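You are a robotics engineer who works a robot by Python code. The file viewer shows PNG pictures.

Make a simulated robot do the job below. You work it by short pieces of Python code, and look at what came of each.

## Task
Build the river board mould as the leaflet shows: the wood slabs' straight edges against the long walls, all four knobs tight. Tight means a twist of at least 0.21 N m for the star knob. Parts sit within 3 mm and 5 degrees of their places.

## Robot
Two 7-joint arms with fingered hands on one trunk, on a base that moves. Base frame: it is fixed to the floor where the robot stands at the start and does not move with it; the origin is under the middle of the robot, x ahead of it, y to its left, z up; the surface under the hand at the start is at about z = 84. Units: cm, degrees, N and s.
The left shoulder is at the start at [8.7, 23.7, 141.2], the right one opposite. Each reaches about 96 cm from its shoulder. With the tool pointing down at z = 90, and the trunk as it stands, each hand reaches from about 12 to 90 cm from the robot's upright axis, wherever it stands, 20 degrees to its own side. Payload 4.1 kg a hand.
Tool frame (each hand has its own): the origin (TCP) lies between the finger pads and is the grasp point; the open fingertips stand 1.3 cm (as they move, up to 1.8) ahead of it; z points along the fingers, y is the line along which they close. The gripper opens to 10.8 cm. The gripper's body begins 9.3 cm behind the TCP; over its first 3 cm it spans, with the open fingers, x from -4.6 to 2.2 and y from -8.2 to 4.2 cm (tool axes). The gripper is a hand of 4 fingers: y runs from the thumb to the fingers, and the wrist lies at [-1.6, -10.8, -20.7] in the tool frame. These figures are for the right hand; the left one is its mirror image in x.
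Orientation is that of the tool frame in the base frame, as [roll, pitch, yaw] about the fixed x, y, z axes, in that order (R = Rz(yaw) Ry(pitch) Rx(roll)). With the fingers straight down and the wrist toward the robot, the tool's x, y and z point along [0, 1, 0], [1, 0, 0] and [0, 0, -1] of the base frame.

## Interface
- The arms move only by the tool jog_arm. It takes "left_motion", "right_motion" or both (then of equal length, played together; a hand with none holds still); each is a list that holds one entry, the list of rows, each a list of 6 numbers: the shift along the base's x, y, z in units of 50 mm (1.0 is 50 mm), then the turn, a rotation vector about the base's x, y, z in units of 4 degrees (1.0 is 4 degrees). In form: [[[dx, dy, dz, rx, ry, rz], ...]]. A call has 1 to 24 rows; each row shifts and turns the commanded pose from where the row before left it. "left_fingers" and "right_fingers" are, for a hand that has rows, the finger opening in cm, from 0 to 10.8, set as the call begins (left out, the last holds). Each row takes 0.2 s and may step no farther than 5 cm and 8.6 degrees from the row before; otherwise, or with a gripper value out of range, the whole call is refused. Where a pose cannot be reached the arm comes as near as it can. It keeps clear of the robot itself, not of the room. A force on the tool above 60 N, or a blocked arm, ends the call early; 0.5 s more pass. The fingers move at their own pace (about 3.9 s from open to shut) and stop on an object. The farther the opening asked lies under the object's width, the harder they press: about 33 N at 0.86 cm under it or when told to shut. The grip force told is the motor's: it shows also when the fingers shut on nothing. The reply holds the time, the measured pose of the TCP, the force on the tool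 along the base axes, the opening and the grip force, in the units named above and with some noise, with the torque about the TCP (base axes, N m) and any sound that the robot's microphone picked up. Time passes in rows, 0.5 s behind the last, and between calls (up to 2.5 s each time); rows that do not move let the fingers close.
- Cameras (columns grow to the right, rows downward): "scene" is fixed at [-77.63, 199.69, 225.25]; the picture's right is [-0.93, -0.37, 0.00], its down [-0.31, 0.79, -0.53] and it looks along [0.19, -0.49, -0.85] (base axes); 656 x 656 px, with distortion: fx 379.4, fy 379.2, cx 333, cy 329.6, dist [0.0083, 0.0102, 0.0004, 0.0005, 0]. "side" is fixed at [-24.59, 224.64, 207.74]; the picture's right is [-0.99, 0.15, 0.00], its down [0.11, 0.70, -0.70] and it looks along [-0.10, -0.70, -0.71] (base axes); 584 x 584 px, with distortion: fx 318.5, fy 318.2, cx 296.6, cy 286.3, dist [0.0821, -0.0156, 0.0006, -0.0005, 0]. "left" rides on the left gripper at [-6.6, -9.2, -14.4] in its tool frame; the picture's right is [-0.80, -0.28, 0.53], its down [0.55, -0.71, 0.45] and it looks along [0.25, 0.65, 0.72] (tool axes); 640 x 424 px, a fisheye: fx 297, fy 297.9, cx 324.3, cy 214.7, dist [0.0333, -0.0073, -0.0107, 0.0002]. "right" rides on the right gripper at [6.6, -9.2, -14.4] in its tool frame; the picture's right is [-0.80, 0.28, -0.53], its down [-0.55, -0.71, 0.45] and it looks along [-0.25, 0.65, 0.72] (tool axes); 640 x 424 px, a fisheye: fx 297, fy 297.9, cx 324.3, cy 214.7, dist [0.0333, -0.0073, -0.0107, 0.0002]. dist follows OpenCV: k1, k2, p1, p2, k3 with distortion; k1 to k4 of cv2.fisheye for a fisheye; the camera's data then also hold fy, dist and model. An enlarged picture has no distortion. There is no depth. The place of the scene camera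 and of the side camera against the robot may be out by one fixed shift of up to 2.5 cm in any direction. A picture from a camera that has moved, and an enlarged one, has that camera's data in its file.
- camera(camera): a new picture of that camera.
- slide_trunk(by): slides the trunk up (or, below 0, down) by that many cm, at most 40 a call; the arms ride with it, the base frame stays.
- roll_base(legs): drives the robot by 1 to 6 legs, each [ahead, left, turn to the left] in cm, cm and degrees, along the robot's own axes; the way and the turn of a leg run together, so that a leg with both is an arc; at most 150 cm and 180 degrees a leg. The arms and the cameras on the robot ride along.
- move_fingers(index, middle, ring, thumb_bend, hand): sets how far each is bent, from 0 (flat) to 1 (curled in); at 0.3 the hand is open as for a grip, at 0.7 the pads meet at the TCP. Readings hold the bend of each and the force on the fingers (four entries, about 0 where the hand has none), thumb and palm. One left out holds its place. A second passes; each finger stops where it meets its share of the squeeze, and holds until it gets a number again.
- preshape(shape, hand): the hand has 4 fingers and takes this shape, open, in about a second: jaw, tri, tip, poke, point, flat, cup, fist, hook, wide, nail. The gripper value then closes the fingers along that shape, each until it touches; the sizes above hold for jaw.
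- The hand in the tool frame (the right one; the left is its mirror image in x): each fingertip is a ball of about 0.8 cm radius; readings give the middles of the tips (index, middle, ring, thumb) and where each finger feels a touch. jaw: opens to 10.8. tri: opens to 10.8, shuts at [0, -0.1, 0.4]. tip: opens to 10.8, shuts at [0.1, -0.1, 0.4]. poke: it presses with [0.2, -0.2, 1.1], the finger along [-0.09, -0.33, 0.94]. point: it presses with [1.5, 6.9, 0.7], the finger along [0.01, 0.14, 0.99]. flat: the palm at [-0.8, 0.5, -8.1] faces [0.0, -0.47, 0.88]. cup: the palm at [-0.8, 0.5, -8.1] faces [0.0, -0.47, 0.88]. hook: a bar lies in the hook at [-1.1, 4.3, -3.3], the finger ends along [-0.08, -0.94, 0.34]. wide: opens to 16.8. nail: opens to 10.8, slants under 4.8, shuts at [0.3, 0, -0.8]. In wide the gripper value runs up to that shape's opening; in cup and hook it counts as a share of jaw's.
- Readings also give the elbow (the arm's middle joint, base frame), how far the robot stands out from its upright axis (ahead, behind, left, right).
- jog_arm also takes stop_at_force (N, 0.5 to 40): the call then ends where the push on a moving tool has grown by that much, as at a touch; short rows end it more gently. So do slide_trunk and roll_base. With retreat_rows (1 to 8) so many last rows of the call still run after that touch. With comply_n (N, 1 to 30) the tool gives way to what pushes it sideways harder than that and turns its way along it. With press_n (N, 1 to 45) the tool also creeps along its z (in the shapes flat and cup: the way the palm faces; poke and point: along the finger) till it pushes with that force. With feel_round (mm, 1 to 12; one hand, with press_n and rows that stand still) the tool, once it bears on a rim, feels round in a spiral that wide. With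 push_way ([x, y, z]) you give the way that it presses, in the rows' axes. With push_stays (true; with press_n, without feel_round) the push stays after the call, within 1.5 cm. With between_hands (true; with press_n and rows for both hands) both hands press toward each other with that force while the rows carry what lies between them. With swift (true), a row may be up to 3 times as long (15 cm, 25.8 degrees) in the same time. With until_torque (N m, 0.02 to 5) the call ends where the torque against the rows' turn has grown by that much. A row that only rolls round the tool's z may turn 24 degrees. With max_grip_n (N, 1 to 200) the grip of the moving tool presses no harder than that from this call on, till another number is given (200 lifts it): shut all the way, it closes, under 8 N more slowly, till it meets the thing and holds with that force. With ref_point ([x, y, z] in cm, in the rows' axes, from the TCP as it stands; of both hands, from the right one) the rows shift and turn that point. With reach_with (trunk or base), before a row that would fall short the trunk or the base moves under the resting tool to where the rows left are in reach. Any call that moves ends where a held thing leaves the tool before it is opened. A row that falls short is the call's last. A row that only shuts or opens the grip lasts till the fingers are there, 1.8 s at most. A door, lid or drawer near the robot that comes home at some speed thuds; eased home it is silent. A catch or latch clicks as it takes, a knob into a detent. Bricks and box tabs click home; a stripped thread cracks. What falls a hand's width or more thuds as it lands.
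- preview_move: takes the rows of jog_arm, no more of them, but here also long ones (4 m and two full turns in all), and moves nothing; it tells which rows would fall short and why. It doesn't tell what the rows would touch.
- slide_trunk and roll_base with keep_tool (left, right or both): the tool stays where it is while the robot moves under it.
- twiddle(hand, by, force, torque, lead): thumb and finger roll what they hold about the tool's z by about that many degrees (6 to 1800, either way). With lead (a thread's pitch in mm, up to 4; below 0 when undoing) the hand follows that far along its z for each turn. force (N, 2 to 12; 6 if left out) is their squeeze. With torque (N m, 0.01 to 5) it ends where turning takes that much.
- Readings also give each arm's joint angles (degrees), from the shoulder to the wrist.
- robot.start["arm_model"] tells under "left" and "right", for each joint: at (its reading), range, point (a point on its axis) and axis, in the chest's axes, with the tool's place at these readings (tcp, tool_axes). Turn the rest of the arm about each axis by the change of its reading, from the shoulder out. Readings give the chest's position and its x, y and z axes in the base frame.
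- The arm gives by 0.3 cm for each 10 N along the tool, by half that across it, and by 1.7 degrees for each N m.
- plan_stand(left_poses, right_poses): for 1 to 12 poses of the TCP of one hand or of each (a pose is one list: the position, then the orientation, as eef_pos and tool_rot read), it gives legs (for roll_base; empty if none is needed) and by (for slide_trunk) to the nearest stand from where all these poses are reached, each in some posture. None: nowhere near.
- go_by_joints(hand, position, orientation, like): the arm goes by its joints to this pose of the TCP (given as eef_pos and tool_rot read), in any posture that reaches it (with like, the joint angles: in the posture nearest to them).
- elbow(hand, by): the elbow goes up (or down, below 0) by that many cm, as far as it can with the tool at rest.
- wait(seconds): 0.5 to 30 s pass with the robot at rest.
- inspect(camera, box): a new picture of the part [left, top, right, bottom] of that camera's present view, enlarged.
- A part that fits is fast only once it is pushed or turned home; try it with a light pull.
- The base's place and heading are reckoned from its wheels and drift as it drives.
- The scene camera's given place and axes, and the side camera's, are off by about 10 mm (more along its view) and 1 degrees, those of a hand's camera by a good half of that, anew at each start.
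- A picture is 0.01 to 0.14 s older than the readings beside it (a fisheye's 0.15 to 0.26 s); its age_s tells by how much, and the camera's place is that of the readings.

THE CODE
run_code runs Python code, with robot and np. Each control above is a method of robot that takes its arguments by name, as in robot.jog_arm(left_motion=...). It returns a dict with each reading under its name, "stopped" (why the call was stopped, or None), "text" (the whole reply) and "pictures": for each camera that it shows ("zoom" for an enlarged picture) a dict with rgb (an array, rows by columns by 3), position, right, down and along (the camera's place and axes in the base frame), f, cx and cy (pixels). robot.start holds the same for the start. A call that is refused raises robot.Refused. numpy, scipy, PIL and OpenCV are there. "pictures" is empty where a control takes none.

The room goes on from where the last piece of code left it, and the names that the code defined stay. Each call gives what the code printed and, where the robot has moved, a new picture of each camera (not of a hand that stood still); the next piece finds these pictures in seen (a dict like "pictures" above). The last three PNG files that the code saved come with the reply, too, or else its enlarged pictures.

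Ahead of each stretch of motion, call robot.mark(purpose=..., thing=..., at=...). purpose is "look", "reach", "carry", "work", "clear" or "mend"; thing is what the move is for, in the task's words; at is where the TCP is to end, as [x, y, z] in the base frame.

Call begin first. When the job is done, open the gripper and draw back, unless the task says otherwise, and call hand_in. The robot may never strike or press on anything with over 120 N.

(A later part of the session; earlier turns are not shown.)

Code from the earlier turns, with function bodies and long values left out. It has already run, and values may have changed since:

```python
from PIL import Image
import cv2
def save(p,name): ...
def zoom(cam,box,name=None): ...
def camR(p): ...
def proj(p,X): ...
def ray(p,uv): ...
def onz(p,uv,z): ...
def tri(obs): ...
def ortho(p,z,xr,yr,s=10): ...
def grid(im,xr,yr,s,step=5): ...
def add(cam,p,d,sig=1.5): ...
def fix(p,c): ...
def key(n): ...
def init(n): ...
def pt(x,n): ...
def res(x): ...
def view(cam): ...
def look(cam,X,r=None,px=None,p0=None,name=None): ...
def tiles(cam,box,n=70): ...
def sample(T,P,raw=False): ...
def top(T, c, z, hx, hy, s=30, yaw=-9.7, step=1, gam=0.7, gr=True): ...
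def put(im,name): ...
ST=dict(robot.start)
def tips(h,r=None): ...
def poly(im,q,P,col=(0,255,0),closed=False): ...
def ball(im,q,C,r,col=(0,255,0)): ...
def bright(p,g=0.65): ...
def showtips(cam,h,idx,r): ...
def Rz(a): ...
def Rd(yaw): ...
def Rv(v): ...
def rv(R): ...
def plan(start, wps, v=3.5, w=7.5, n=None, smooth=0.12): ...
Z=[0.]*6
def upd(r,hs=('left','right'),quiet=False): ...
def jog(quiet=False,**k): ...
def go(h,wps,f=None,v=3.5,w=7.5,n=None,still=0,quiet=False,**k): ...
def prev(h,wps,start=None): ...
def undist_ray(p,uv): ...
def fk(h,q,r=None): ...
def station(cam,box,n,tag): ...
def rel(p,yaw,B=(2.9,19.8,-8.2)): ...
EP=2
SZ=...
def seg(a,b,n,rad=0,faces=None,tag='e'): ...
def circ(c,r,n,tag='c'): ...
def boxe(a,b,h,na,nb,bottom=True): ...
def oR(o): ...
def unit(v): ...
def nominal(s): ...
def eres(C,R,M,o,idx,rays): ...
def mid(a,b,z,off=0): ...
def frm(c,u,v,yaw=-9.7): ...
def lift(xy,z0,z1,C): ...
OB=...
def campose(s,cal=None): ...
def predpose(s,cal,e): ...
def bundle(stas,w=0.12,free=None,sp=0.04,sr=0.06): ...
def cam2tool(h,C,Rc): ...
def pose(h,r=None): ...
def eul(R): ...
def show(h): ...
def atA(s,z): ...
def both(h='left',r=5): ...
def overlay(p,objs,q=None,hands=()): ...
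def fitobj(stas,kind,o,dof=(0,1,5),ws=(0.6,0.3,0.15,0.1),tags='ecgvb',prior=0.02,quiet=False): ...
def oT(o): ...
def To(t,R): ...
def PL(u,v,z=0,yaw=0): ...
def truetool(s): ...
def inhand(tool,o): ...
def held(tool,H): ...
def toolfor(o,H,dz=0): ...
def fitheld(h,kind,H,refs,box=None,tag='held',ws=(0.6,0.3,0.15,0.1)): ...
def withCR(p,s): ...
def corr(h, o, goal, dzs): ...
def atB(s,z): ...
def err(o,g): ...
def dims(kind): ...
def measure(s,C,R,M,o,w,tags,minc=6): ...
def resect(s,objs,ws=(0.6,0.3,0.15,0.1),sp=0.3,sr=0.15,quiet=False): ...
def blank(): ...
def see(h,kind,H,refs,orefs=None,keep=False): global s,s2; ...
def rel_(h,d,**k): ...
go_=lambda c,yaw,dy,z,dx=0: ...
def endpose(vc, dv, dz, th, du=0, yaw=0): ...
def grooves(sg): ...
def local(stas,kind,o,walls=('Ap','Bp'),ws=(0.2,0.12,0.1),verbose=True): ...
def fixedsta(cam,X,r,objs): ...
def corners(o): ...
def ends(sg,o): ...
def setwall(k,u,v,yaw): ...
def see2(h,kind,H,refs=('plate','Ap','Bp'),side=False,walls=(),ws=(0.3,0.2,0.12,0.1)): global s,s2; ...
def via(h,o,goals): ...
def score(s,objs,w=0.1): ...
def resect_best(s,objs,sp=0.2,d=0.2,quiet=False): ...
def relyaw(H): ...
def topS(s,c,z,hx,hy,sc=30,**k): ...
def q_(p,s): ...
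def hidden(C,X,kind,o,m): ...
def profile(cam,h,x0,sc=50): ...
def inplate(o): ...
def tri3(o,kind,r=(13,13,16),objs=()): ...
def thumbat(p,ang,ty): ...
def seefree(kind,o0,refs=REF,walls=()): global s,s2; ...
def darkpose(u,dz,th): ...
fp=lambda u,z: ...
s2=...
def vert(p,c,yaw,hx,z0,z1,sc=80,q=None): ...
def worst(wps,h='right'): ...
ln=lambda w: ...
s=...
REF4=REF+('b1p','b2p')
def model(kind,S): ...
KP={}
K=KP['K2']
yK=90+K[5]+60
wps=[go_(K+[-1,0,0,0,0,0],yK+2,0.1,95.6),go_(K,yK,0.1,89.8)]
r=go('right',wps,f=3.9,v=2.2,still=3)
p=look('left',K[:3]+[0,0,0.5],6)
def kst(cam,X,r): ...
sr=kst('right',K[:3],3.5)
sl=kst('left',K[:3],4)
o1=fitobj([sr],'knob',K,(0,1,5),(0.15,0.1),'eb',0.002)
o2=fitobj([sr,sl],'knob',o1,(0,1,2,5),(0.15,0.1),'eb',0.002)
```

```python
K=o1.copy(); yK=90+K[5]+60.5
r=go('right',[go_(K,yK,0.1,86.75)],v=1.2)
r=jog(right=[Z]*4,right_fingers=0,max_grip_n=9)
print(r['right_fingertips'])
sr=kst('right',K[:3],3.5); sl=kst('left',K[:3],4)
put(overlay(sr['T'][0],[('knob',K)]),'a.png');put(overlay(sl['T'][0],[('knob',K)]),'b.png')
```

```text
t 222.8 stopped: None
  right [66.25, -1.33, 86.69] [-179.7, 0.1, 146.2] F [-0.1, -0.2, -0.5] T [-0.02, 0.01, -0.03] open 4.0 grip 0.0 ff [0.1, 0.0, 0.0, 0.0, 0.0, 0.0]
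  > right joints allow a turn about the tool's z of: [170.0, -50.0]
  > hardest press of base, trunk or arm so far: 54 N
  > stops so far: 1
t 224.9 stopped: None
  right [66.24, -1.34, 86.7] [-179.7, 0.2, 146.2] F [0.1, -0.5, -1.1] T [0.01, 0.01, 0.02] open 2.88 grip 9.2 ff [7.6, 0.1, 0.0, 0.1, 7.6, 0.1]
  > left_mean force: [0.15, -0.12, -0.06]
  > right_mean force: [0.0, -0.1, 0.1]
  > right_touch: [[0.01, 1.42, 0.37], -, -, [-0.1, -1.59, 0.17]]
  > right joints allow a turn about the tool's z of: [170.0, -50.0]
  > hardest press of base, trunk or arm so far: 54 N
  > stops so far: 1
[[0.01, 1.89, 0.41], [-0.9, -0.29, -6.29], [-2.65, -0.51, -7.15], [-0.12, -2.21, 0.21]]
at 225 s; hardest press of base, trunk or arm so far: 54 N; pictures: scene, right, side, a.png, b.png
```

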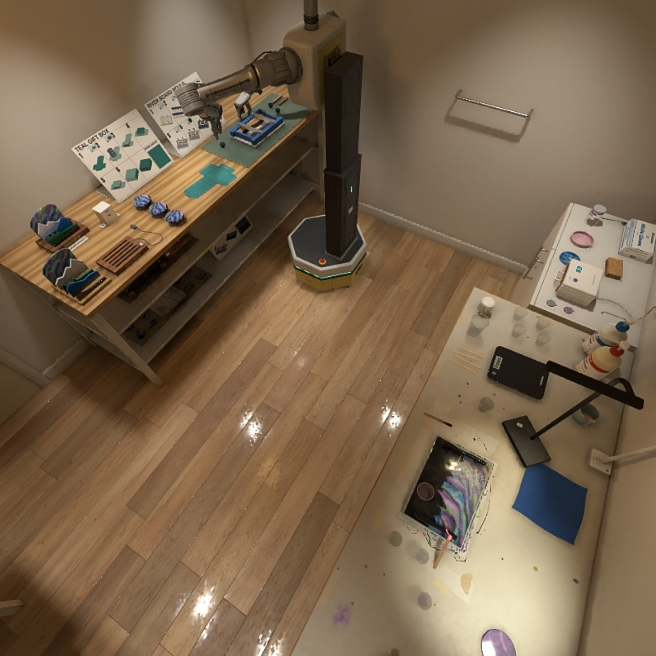

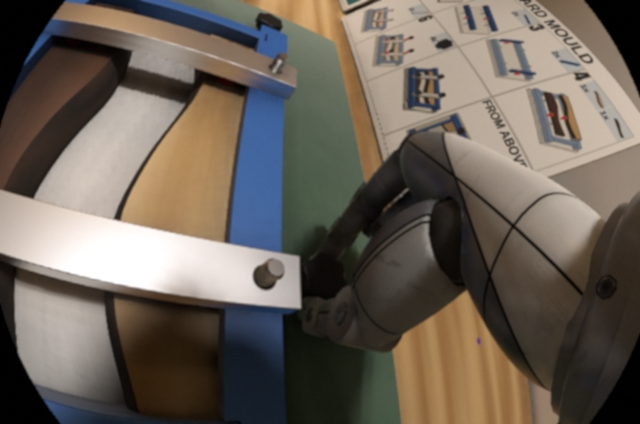

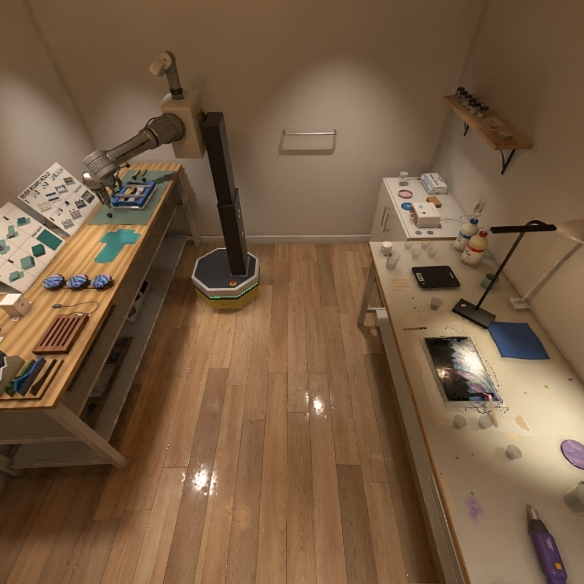

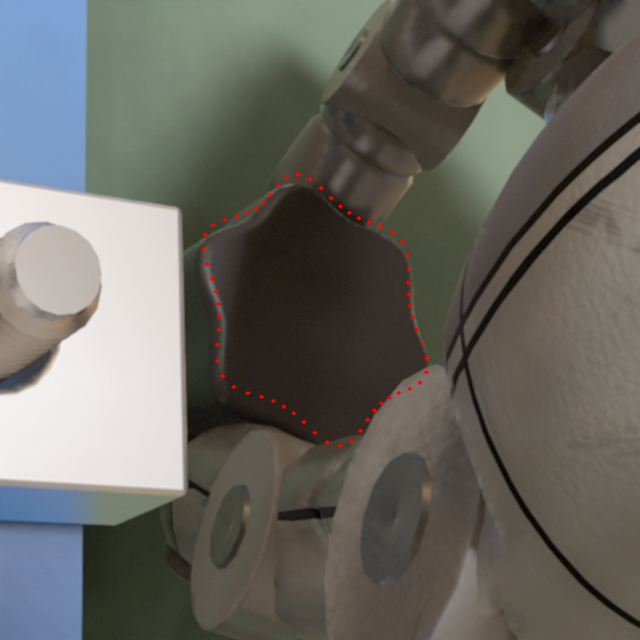

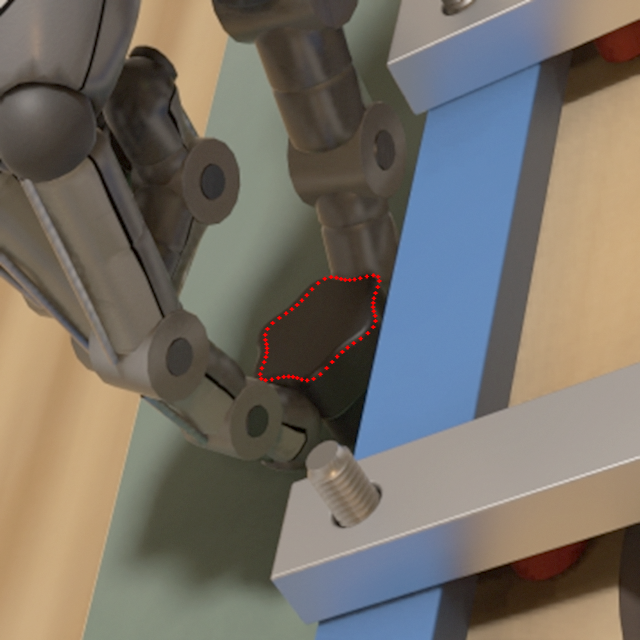

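```python
STUD={'FR':PL(8,-6.5,8.0,0),'NR':PL(-8,-6.5,8.0,0),'FL':PL(8,6.5,8.0,0),'NL':PL(-8,6.5,8.0,0)}
print(STUD)
o=fitobj([sr],'knob',K,(0,1,5),(0.15,0.1),'e',0.002)
H=inhand(pose('right'),o); print(H[0])
goal=STUD['FR'].copy(); goal[5]=o[5]
t,R=pose('right'); tg,Rg=toolfor(goal,H,0.55)
robot.mark(purpose='carry',thing='first star knob',at=[float(k) for k in toolfor(goal,H,0)[0]])
r=go('right',[(np.r_[t[:2],tg[2]-0.3],R),(np.r_[(t[:2]+tg[:2])/2,tg[2]+0.6],R),(tg,Rg)],v=2.0,still=4)
sr=kst('right',goal[:3]+[0,0,-1],4); sl=kst('left',goal[:3]+[0,0,-1],4)
oh=held(pose('right'),H)
put(overlay(sr['T'][0],[('knob',oh),'plate']),'a.png');put(overlay(sl['T'][0],[('knob',oh),'plate']),'b.png')
```

```text
{'FR': array([60.268, -2.252, 94.632,  0.   ,  0.   , -9.919]), 'NR': array([44.507,  0.504, 94.632,  0.   ,  0.   , -9.919]), 'FL': array([62.507, 10.553, 94.632,  0.   ,  0.   , -9.919]), 'NL': array([46.747, 13.309, 94.632,  0.   ,  0.   , -9.919])}
knob [66.049 -1.285 86.92   0.     0.     0.994] n 16 in 13 sd [0.013 0.022 1.763]
[ 0.107 -0.249 -0.211]
t 228.0 stopped: None
  right [60.29, -2.33, 94.94] [-179.7, 0.2, 146.2] F [0.5, 0.0, 0.1] T [0.02, 0.05, -0.03] open 2.83 grip 9.0 ff [7.5, 0.1, 0.1, 0.0, 7.5, 0.0]
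  > left_mean force: [-0.24, -0.13, -0.01]
  > right_mean force: [-0.24, 0.04, -0.27]
  > right_touch: [[-0.01, 1.51, 0.4], -, -, [-0.09, -1.53, 0.13]]
  > right joints allow a turn about the tool's z of: [150.0, -170.0]
  > hardest press of base, trunk or arm so far: 54 N
  > stops so far: 1
at 228 s; hardest press of base, trunk or arm so far: 54 N; pictures: scene, right, side, a.png, b.png
```

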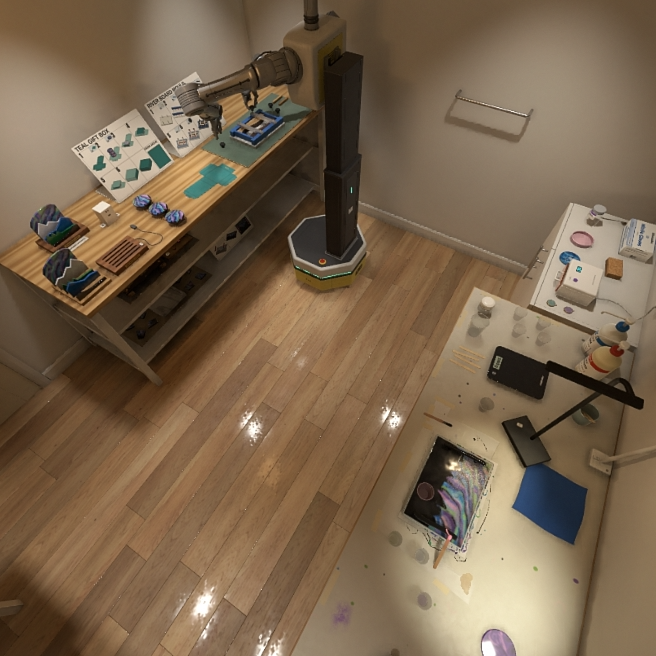

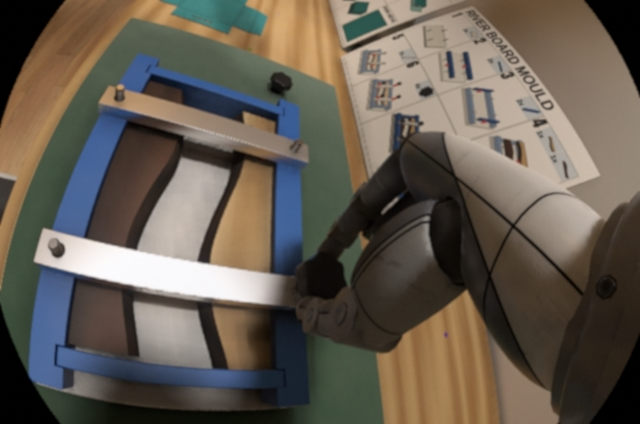

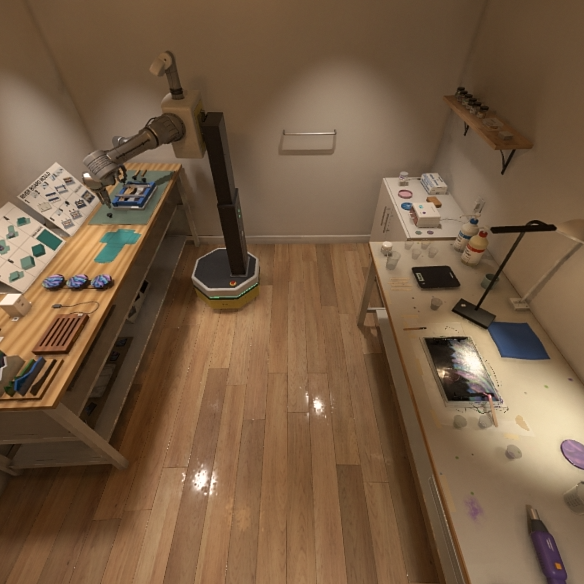

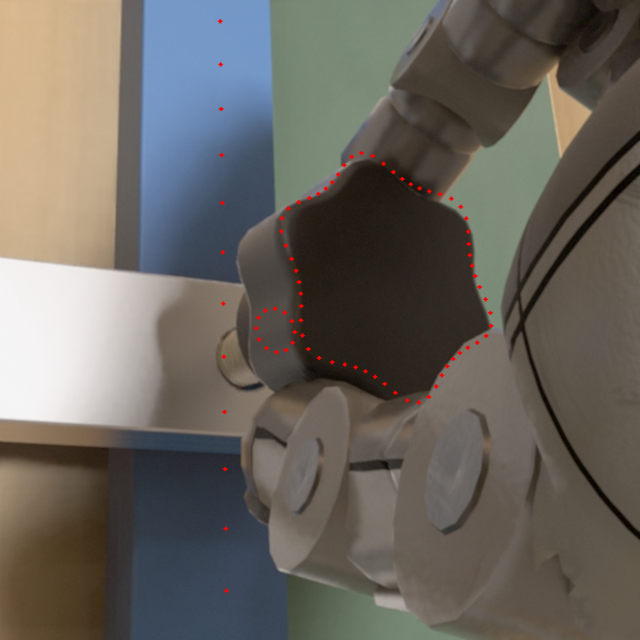

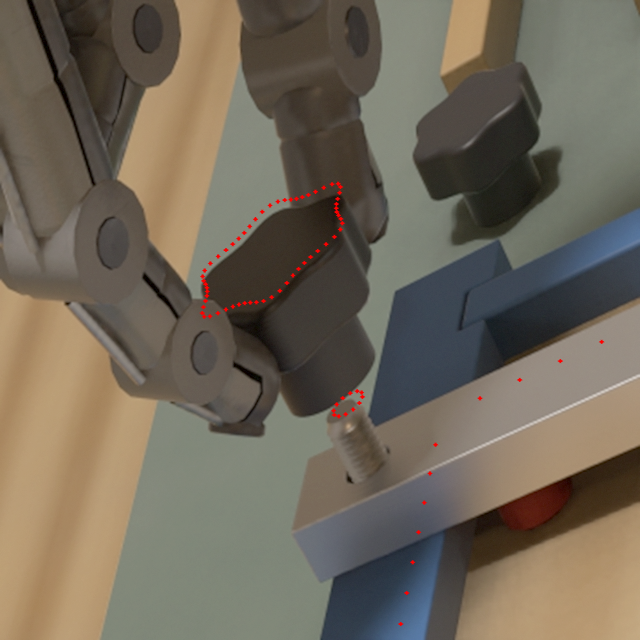

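```python
def ov2(p,objs,q=None,tags='ecgtbk'):
    im=bright(p); q=q or fix(p,p['cam'])
    for k in objs:
        kind,o=OB[k] if isinstance(k,str) else k; M=model(kind,SZ); m=np.isin(M[4],list(tags if kind=='knob' else 'cgts'))
        for uv in proj(q,M[0][m]@oR(o).T+o[:3]):
            if abs(uv).max()<3000: cv2.circle(im,tuple(int(a) for a in np.round(uv*16)),18,(255,0,0) if kind=='knob' else (0,255,0),-1,cv2.LINE_AA,4)
    return cv2.resize(im,(640,640))
def kview(o,r=2.8):
    for st,nm in((s,'a.png'),(s2,'b.png')):
        p=look(st['cam'],o[:3]+[0,0,-1.5],r); put(ov2(p,[('knob',o),'plate'],withCR(p,st)),nm)
o,H2=see2('right','knob',H,REF4,ws=(0.2,0.12,0.1,0.08))
print(o,H2[0],eul(H2[1])); kview(o)
```

```text
local [-0.116 -0.     0.538  0.591  2.357 -1.057] sd [0.009 0.016 0.01  0.341 0.325 0.817] n [(30, 26), (80, 65)]
[60.154 -2.233 95.17   1.006  2.212 -0.044] [ 0.123 -0.273 -0.205] [-178.461   -2.116  146.338]
at 228 s; hardest press of base, trunk or arm so far: 54 N; pictures: a.png, b.png
```

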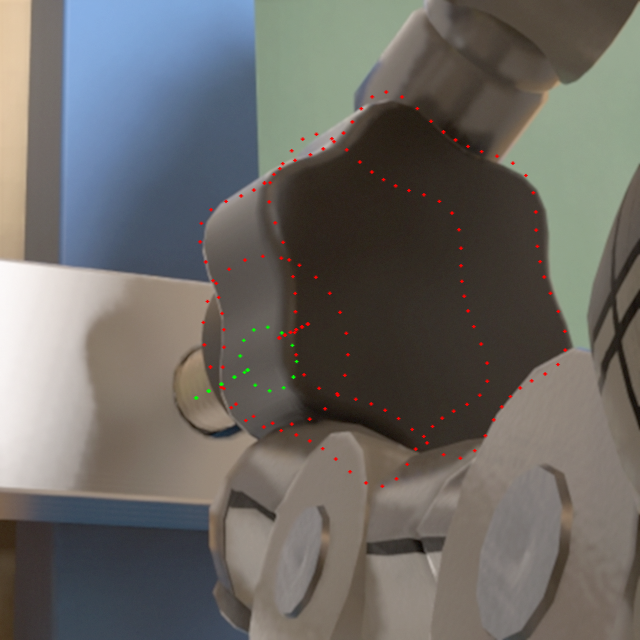

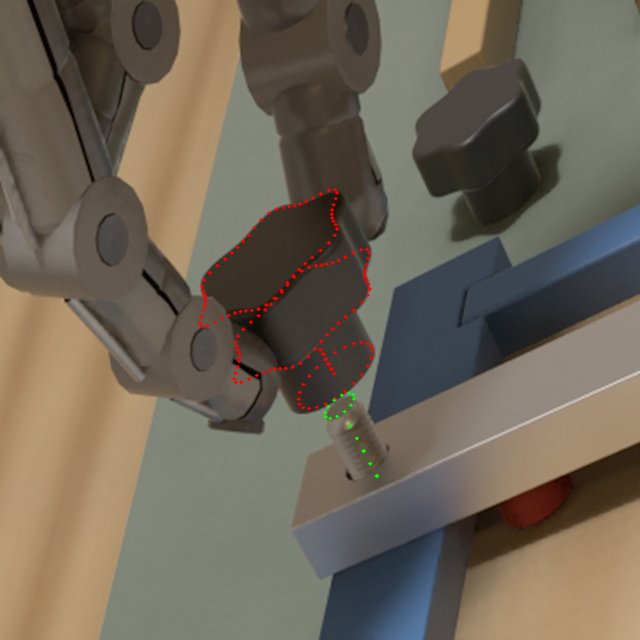

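```python
goal[5]=o[5]; H=H2
w=corr('right',o,goal,[0.25,-0.45]); t0,R0=pose('right')
rows=plan((t0,R0),w[:1],n=2)+plan(w[0],w[1:],n=8)
r=jog(right=rows,stop_at_force=2.0)
print(pose('right')[0]-w[0][0]+[0,0,0.25])
r=upd(robot.wait(seconds=0.5),['right'])
o,H2=see2('right','knob',H,REF4,ws=(0.15,0.1,0.08))
print(o,H2[0],eul(H2[1])); kview(o)
```

```text
t 230.5 stopped: None
  right [60.33, -2.21, 93.95] [179.8, 2.5, 146.1] F [-0.3, 1.1, -0.4] T [0.0, 0.01, 0.02] open 2.88 grip 8.3 ff [7.7, 0.0, 0.0, 0.1, 7.3, 0.0]
  > right_touch: [[0.01, 1.35, 0.37], -, -, [-0.01, -1.63, 0.2]]
  > right joints allow a turn about the tool's z of: [160.0, -180.0]
  > hardest press of base, trunk or arm so far: 54 N
  > stops so far: 1
[-0.141 -0.035 -0.473]
t 231.0 stopped: None
  right [60.34, -2.21, 93.95] [179.8, 2.5, 146.1] F [-0.5, 0.7, 0.1] T [0.02, -0.02, 0.01] open 2.91 grip 8.7 ff [7.8, 0.1, 0.0, 0.0, 7.3, 0.0]
  > left_mean force: [-0.07, -0.17, -0.06]
  > right_mean force: [-0.74, 0.85, -0.06]
  > right_touch: [[0.03, 1.37, 0.45], -, -, [-0.09, -1.56, 0.19]]
  > hardest press of base, trunk or arm so far: 54 N
  > stops so far: 1
local [-0.023 -0.014 -0.401  1.521 -0.234 -1.437] sd [0.008 0.017 0.01  0.285 0.295 0.708] n [(29, 22), (92, 71)]
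[60.243 -2.262 94.231  1.464 -0.473 -1.487] [ 0.12  -0.29  -0.202] [-177.221   -1.812  147.756]
at 231 s; hardest press of base, trunk or arm so far: 54 N; pictures: scene, right, side, a.png, b.png
```

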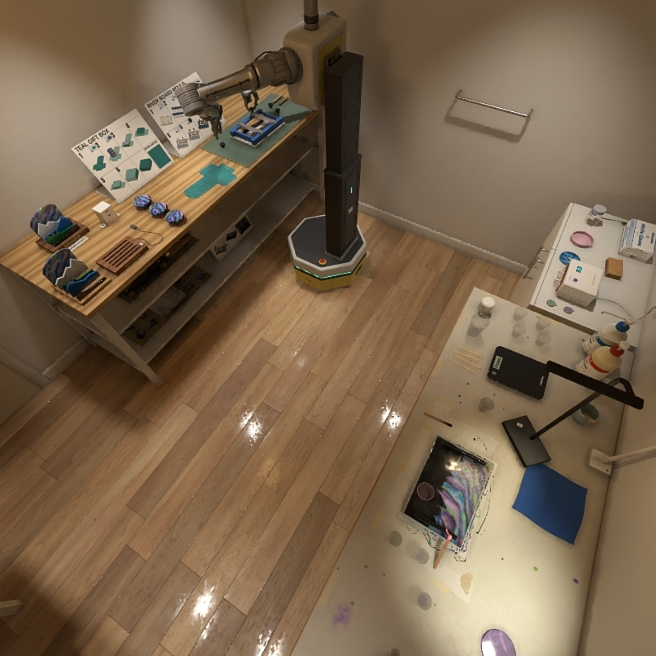

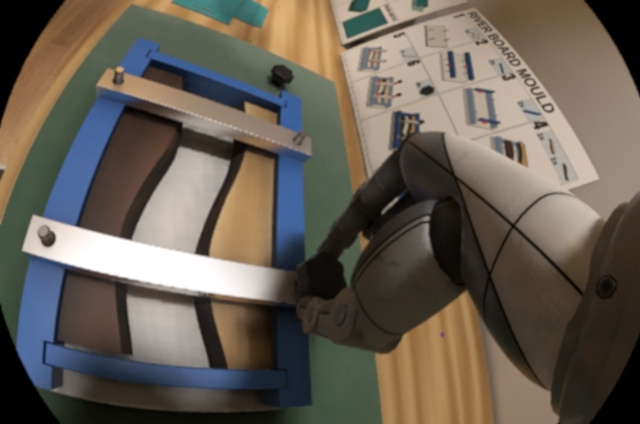

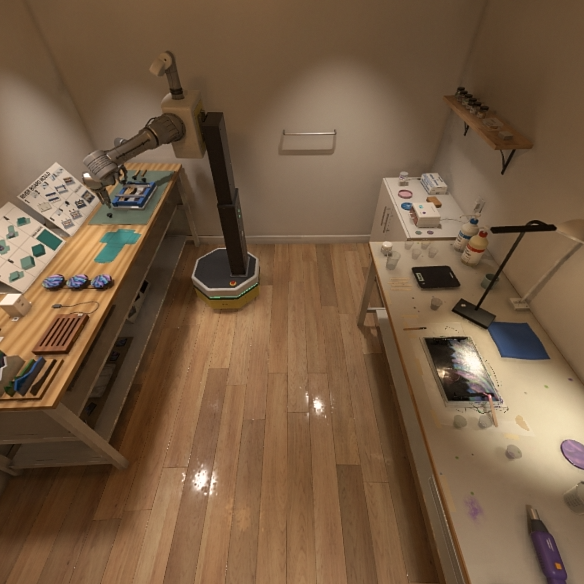

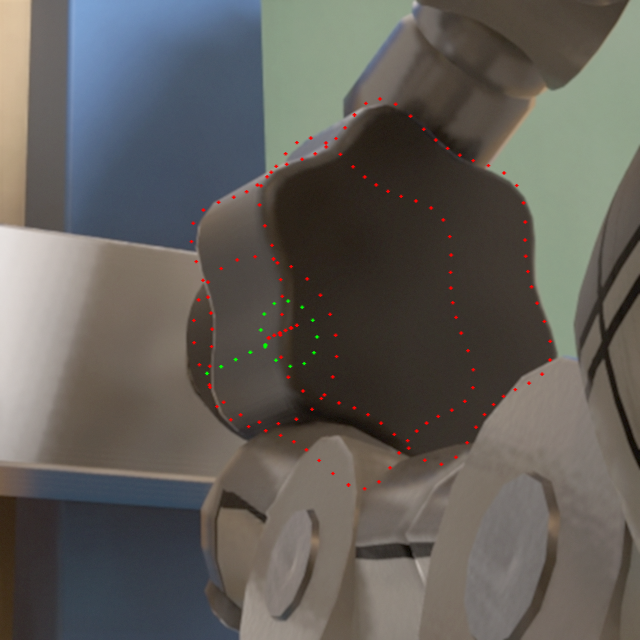

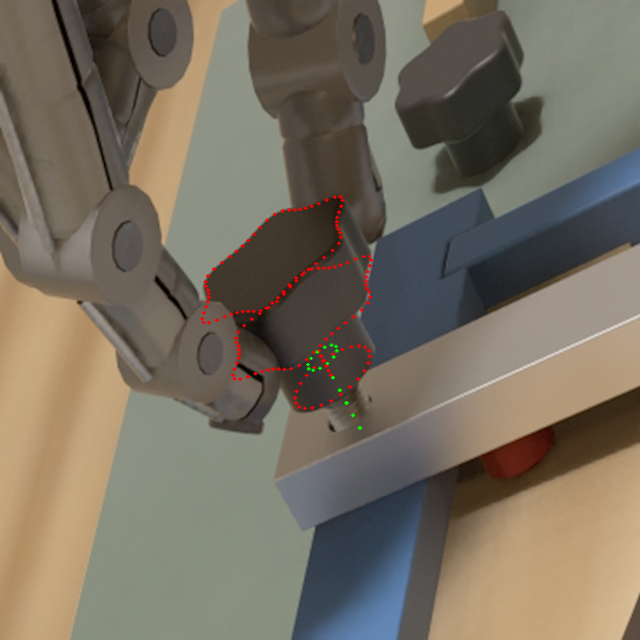

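```python
t,R=pose('right'); yaw=eul(R)[2]
robot.mark(purpose='work',thing='first star knob',at=[float(t[0]),float(t[1]),93.2])
rows=plan((t,R),[(t+[-0.02,0.03,0],Rd(yaw))],n=2)+[Z]*3
r=jog(right=rows,press_n=2.5)
print(pose('right')[0]-t)
o,H2=see2('right','knob',inhand(pose('right'),np.r_[goal[:2],pose('right')[0][2]+0.25,0,0,o[5]]),REF4,ws=(0.2,0.15,0.1,0.08))
print(o,H2[0],eul(H2[1])); kview(o)
```

```text
t 232.5 stopped: None
  right [60.45, -2.19, 93.84] [180.0, -0.1, 146.2] F [-1.5, 1.7, 3.1] T [0.02, 0.01, 0.0] open 2.87 grip 8.8 ff [8.7, 0.0, 0.1, 0.0, 8.1, 0.0]
  > left_mean force: [0.02, 0.11, 0.0]
  > right_mean force: [-0.38, 1.66, 2.34]
  > right_touch: [[-0.04, 1.41, 0.39], -, -, [-0.11, -1.54, 0.26]]
  > right joints allow a turn about the tool's z of: [150.0, -170.0]
  > hardest press of base, trunk or arm so far: 54 N
  > stops so far: 1
[ 0.082  0.175 -0.415]
local [-0.059  0.064 -0.663  0.785 -0.619 -1.952] sd [0.009 0.015 0.01  0.295 0.324 0.72 ] n [(25, 22), (91, 74)]
[60.221 -2.179 93.969  0.68  -0.733 -2.   ] [ 0.157 -0.25  -0.23 ] [-179.361    0.606  148.332]
at 232 s; hardest press of base, trunk or arm so far: 54 N; pictures: scene, side, a.png, b.png
```

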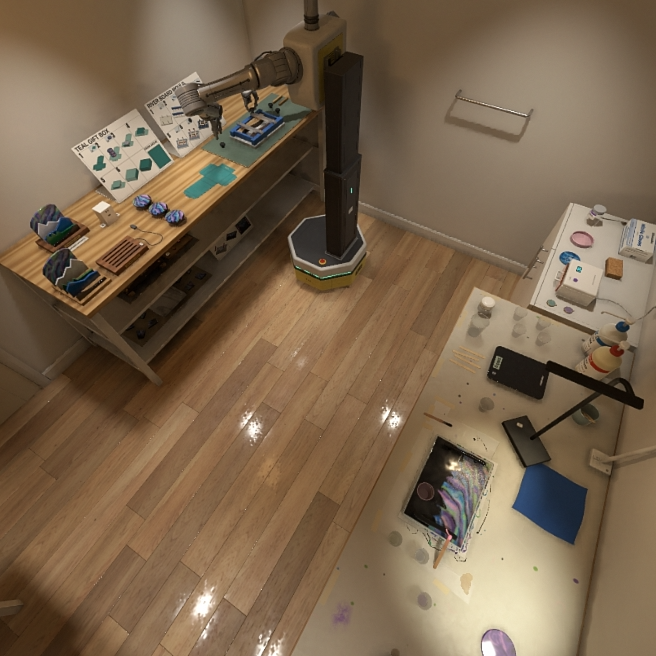

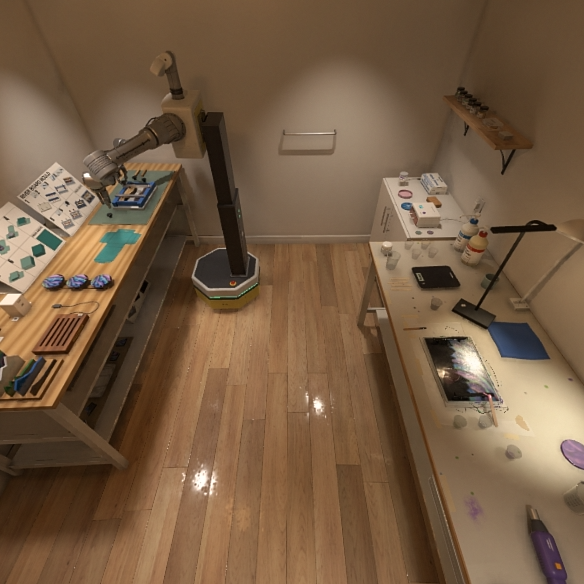

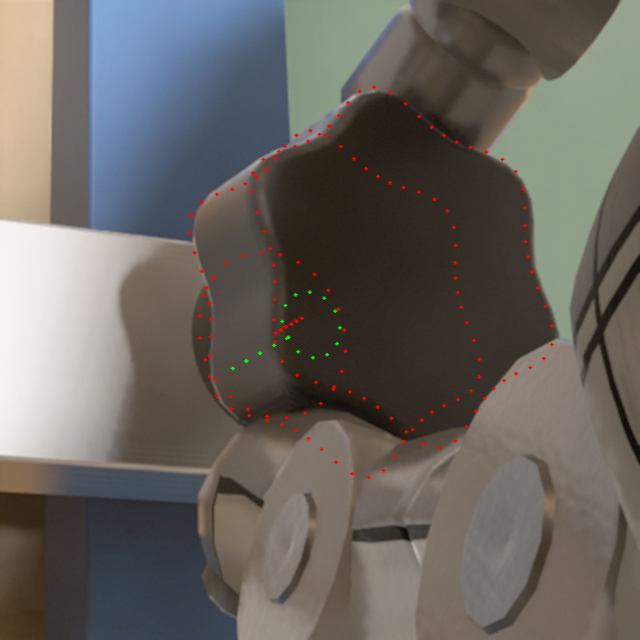

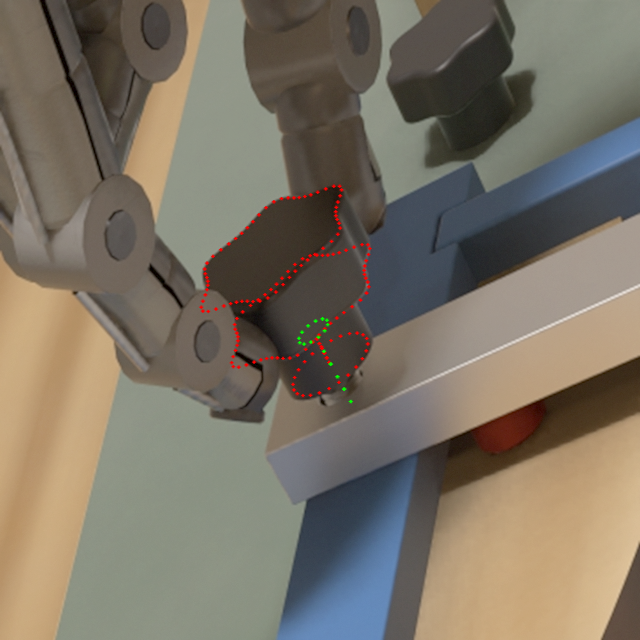

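```python
z0=o[2]
r=upd(robot.twiddle(hand='right',by=360,lead=1.25,torque=0.3),['right'])
print(r['right_fingertips'])
def seek(h,zguess,refs=REF4):
    # knob on its stud: scan the yaw, then fit
    global s,s2
    best=None
    sr=kst(h,np.r_[goal[:2],zguess],3.0)
    M=model('knob',SZ)
    for y in range(0,60,10):
        q=fitobj([sr],'knob',np.r_[goal[:2],zguess,0,0,y],(0,1,5),(0.2,0.12,0.08),'eb',0.002,quiet=True)
        C,R=campose(sr); i,rays=measure(sr,C,R,M,q,0.1,'eb',8); n=int((np.abs(eres(C,R,M,q,i,rays))<0.035).sum())
        if best is None or n>best[0]: best=(n,q)
    return see2(h,'knob',inhand(pose(h),best[1]),refs,ws=(0.2,0.15,0.1,0.08))
o,H2=seek('right',z0-0.1); print(o,H2[0]); kview(o)
```

```text
t 276.1 stopped: None
  right [60.35, -2.31, 93.48] [179.9, 1.3, 146.7] F [-0.9, 0.0, 0.4] T [0.0, -0.01, 0.01] open 10.17 grip 0.0 ff [0.1, 0.1, 0.0, 0.1, 0.1, 0.0]
  > left_mean force: [0.08, 0.1, -0.06]
  > right_mean force: [-0.06, 0.13, -0.18]
  > hardest press of base, trunk or arm so far: 54 N
  > stops so far: 1
  > fingers rolled: 360.0
  > strokes: 4
[[0.06, 6.04, 0.29], [-0.85, -0.38, -5.17], [-2.79, -0.72, -6.02], [-0.62, -6.05, 0.21]]
local [-0.047  0.082 -0.76   0.983  0.546  3.155] sd [0.01  0.018 0.011 0.27  0.321 0.759] n [(26, 19), (99, 75)]
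[60.236 -2.164 93.872  1.072  0.34   3.114] [ 0.121 -0.174 -0.422]
at 310 s; hardest press of base, trunk or arm so far: 54 N; pictures: scene, right, side, a.png, b.png
```

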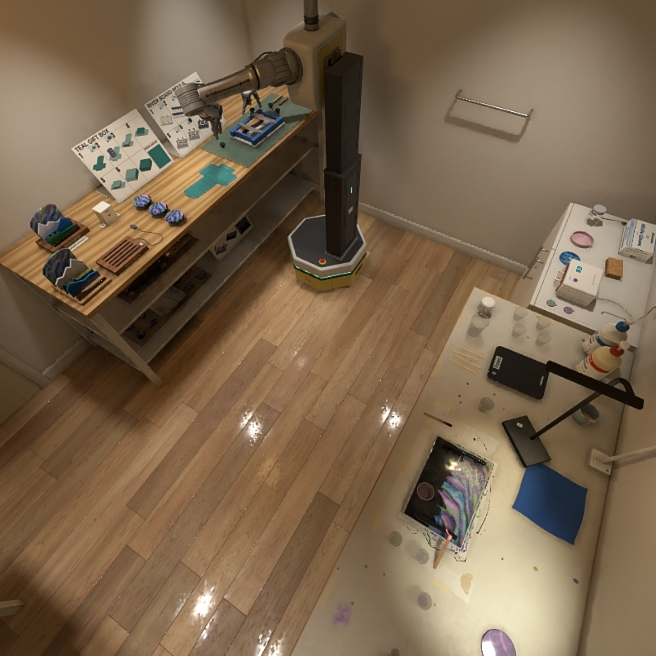

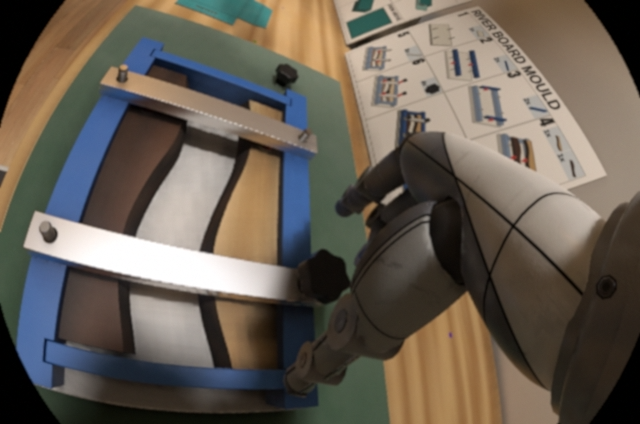

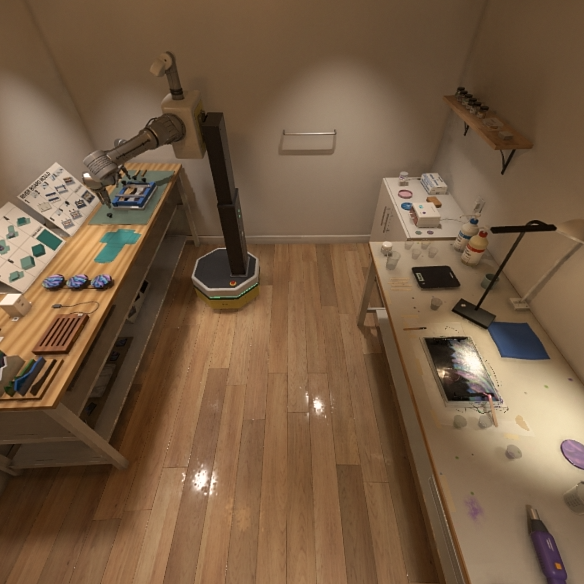

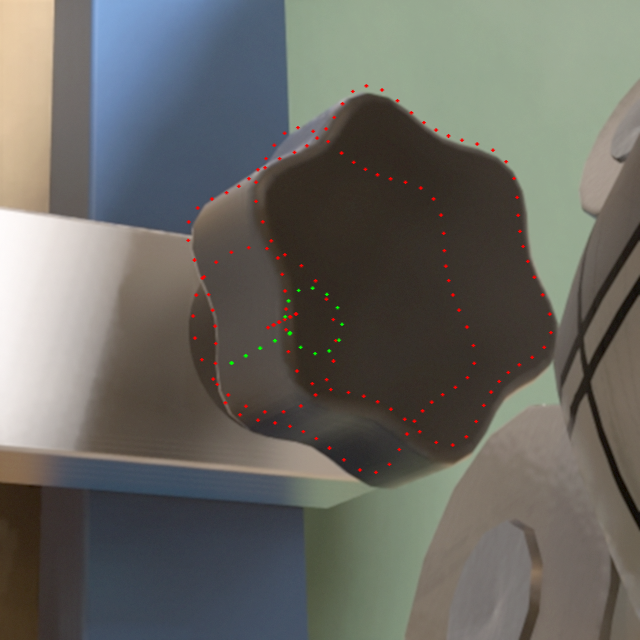

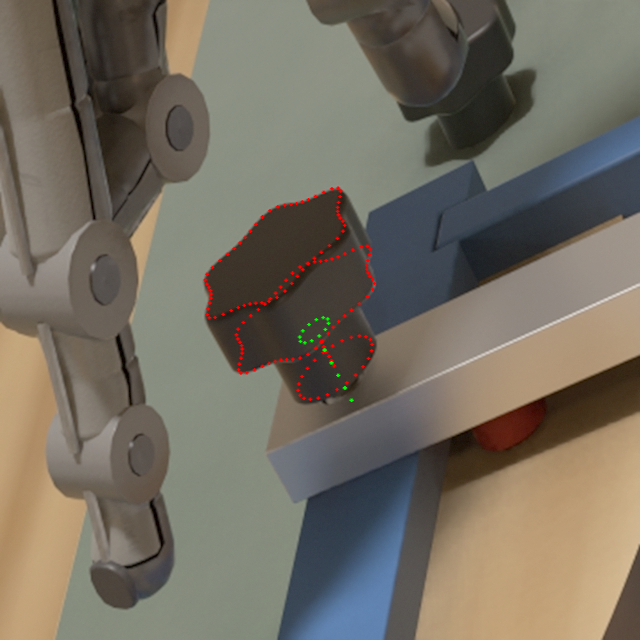

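```python
print(ST['text'])
t,R=pose('right'); print(t,eul(R))
for k in STUD:
    c=STUD[k]
    print(k,[ (y,float(worst([(np.r_[c[:2],93.4],Rd(y))])[0][-1])) for y in (30,90,150,170,190,210)])
r=prev('right',[(t,Rd(y)) for y in (153,120,90,60,30,20,10,0,30,60,90,120,150,180,190,200,210)])
```

```text
t: 276.1
left_eef_pos: [59.12, 36.82, 99.65]
left_tool_rot: [-179.8, -0.1, 21.9]
left_contact_force: [0.2, -0.1, 0.8]
left_mean force: [0.08, 0.1, -0.06]
left_wrist_torque: [-0.01, 0.03, 0.0]
left_opening: 3.66
left_grasp_force: 0.0
left_shape: jaw
left_bend: [0.56, 0.57, 0.57, 0.55]
left_finger forces: [0.0, 0.0, 0.0, 0.0, 0.0, 0.0]
left_fingertips: [[-0.9, 2.58, 0.38], [0.84, 2.55, 0.41], [2.65, 2.61, -0.02], [0.16, -2.64, 0.25]]
left_joint angles: [58.3, 73.4, -92.5, 119.0, 59.3, -21.8, 10.9]
left_elbow: [38.82, 71.37, 138.1]
right_eef_pos: [60.35, -2.31, 93.48]
right_tool_rot: [179.9, 1.3, 146.7]
right_contact_force: [-0.9, 0.0, 0.4]
right_mean force: [-0.06, 0.13, -0.18]
right_wrist_torque: [0.0, -0.01, 0.01]
right_opening: 10.17
right_grasp_force: 0.0
right_shape: tip
right_bend: [0.3, 0.93, 0.95, 0.3]
right_finger forces: [0.1, 0.1, 0.0, 0.1, 0.1, 0.0]
right_fingertips: [[0.06, 6.04, 0.29], [-0.85, -0.38, -5.17], [-2.79, -0.72, -6.02], [-0.62, -6.05, 0.21]]
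right_joint angles: [29.5, 36.1, -41.7, 100.1, 56.7, -60.2, -19.3]
right_elbow: [23.95, -27.14, 114.19]
trunk travel left (down, up): [-91.2, 2.8]
robot x, y, heading: [2.08, 20.18, -7.7]
stands out: [66.6, 28.9, 64.2, 51.2]
chest position: [2.59, 19.92, 140.4]
chest axes: [[0.99, -0.1411, -0.0038], [0.1411, 0.99, -0.0006], [0.0038, 0.0001, 1.0]]
hardest press of base, trunk or arm so far: 54 N
stops so far: 1
fingers rolled: 360.0
strokes: 4
[60.42  -2.073 93.358] [-179.977    1.208  146.787]
FR [(30, 44.2), (90, 53.7), (150, 55.1), (170, 53.0), (190, 49.8), (210, 45.8)]
NR [(30, 47.3), (90, 57.3), (150, 61.1), (170, 60.2), (190, 58.3), (210, 55.7)]
FL [(30, 32.1), (90, 43.2), (150, 46.5), (170, 44.5), (190, 41.0), (210, 36.2)]
NL [(30, 34.5), (90, 45.3), (150, 51.7), (170, 51.0), (190, 49.1), (210, 46.2)]
every row is in reach
right fingertips at the last pose, as now bent (base frame): [[57.3, 3.0, 93.2], [61.3, -2.2, 98.6], [63.0, -1.6, 99.5], [64.0, -7.2, 93.3]]
at 326 s; hardest press of base, trunk or arm so far: 54 N; pictures: scene, side
```

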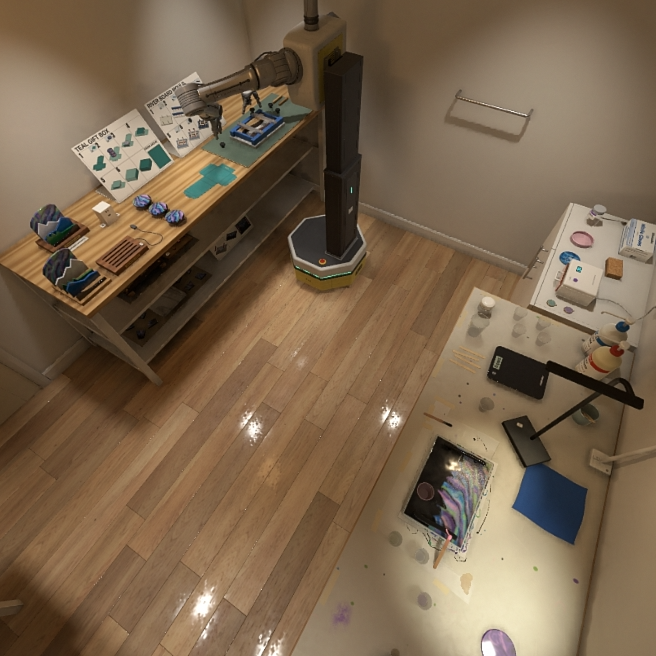

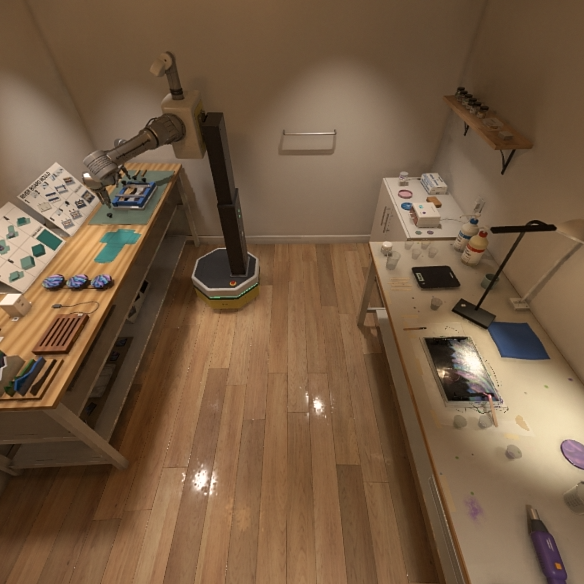

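```python
def kyaw(h,zguess,c=None):
    c=goal if c is None else c
    sr=kst(h,np.r_[c[:2],zguess],3.0); M=model('knob',SZ); best=None; C,R=campose(sr)
    for y in range(0,60,10):
        q=fitobj([sr],'knob',np.r_[c[:2],zguess,0,0,y],(0,1,5),(0.2,0.12,0.08),'eb',0.002,quiet=True)
        i,rays=measure(sr,C,R,M,q,0.1,'eb',8); n=int((np.abs(eres(C,R,M,q,i,rays))<0.035).sum())
        if best is None or n>best[0]: best=(n,q)
    return best[1],sr
q,sr=kyaw('right',o[2]); print(q)
def roll(deg,step=18):
    n=int(np.ceil(abs(deg)/step))+1; wt=np.ones(n)
    if n>=3: wt[[0,-1]]=0.5
    return [[0,0,0,0,0,float(deg*w/wt.sum()/4)] for w in wt]
def brief(r,h='right',tag=''):
    print(tag,'t',r['t'],r['stopped'],r[h+'_eef_pos'],r[h+'_tool_rot'],'F',r[h+'_contact_force'],'T',r[h+'_wrist_torque'],'op',r[h+'_opening'],'g',r[h+'_grasp_force'],'touch',r.get(h+'_touch'),'out',r['stands out'][3])
t,R=pose('right'); y0=90+q[5]; y0+=60*np.round((150-y0)/60); print(y0)
if abs((q[5]-o[5]+30)%60-30)<6:
    r=jog(right=plan((t,R),[(t+[0,0,0.1],Rd(y0))],n=3)+[Z]*8,right_fingers=3.8,quiet=True); brief(r)
    r=jog(right=[Z],right_fingers=0,max_grip_n=10,quiet=True); brief(r)
    r=jog(right=roll(15-y0,15),until_torque=0.12,quiet=True); brief(r); print(r['text'])
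```

```text
[60.126 -2.193 93.872  0.     0.     3.296]
153.29611833285287
 t 332.9 None [60.42, -2.25, 93.63] [-180.0, 0.0, 153.1] F [0.5, -0.3, 0.6] T [0.01, -0.01, 0.0] op 3.94 g 0.1 touch None out 51.4
 t 334.4 None [60.44, -2.26, 93.61] [-180.0, 0.0, 153.0] F [0.6, 0.3, 0.5] T [-0.05, -0.02, -0.04] op 2.71 g 10.6 touch [[0.13, 1.41, 0.37], None, None, [-0.05, -1.64, 0.3]] out 51.4
 t 337.1 None [60.44, -2.4, 93.58] [179.7, -0.2, 14.5] F [3.6, -1.5, -0.6] T [-0.03, -0.03, 0.06] op 2.65 g 10.0 touch [[-0.02, 1.44, 0.43], None, None, [-0.09, -1.47, 0.32]] out 30.4
t: 337.1
left_eef_pos: [59.16, 36.85, 99.64]
left_tool_rot: [-179.9, -0.1, 21.9]
left_contact_force: [-0.3, 0.2, 0.6]
left_wrist_torque: [0.02, -0.03, -0.03]
left_opening: 3.66
left_grasp_force: 0.0
left_shape: jaw
left_bend: [0.56, 0.57, 0.57, 0.55]
left_finger forces: [0.0, 0.0, 0.0, 0.1, 0.1, 0.0]
left_fingertips: [[-0.9, 2.58, 0.38], [0.84, 2.55, 0.41], [2.65, 2.61, -0.02], [0.16, -2.64, 0.25]]
left_joint angles: [58.2, 73.3, -92.4, 119.0, 59.0, -22.0, 11.1]
left_elbow: [38.82, 71.37, 138.1]
right_eef_pos: [60.44, -2.4, 93.58]
right_tool_rot: [179.7, -0.2, 14.5]
right_contact_force: [3.6, -1.5, -0.6]
right_wrist_torque: [-0.03, -0.03, 0.06]
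right_opening: 2.65
right_grasp_force: 10.0
right_shape: tip
right_bend: [0.61, 1.0, 1.0, 0.6]
right_finger forces: [10.5, 0.1, 0.0, 0.0, 8.5, 0.0]
right_fingertips: [[-0.04, 2.11, 0.38], [-0.86, -0.18, -6.4], [-2.74, -0.47, -7.08], [-0.08, -2.06, 0.31]]
right_touch: [[-0.02, 1.44, 0.43], -, -, [-0.09, -1.47, 0.32]]
right_joint angles: [26.3, 0.1, -32.1, 81.0, -22.9, -109.3, 97.5]
right_elbow: [25.41, -4.39, 106.89]
right joints allow a turn about the tool's z of: [20.0, -300.0]
trunk travel left (down, up): [-91.2, 2.8]
robot x, y, heading: [2.08, 20.18, -7.7]
stands out: [64.9, 28.9, 64.4, 30.4]
chest position: [2.63, 19.92, 140.35]
chest axes: [[0.99, -0.1412, -0.0043], [0.1412, 0.99, -0.0016], [0.0045, 0.0009, 1.0]]
hardest press of base, trunk or arm so far: 54 N
stops so far: 1
at 337 s; hardest press of base, trunk or arm so far: 54 N; pictures: scene, right, side, 3289_zoom.png
```

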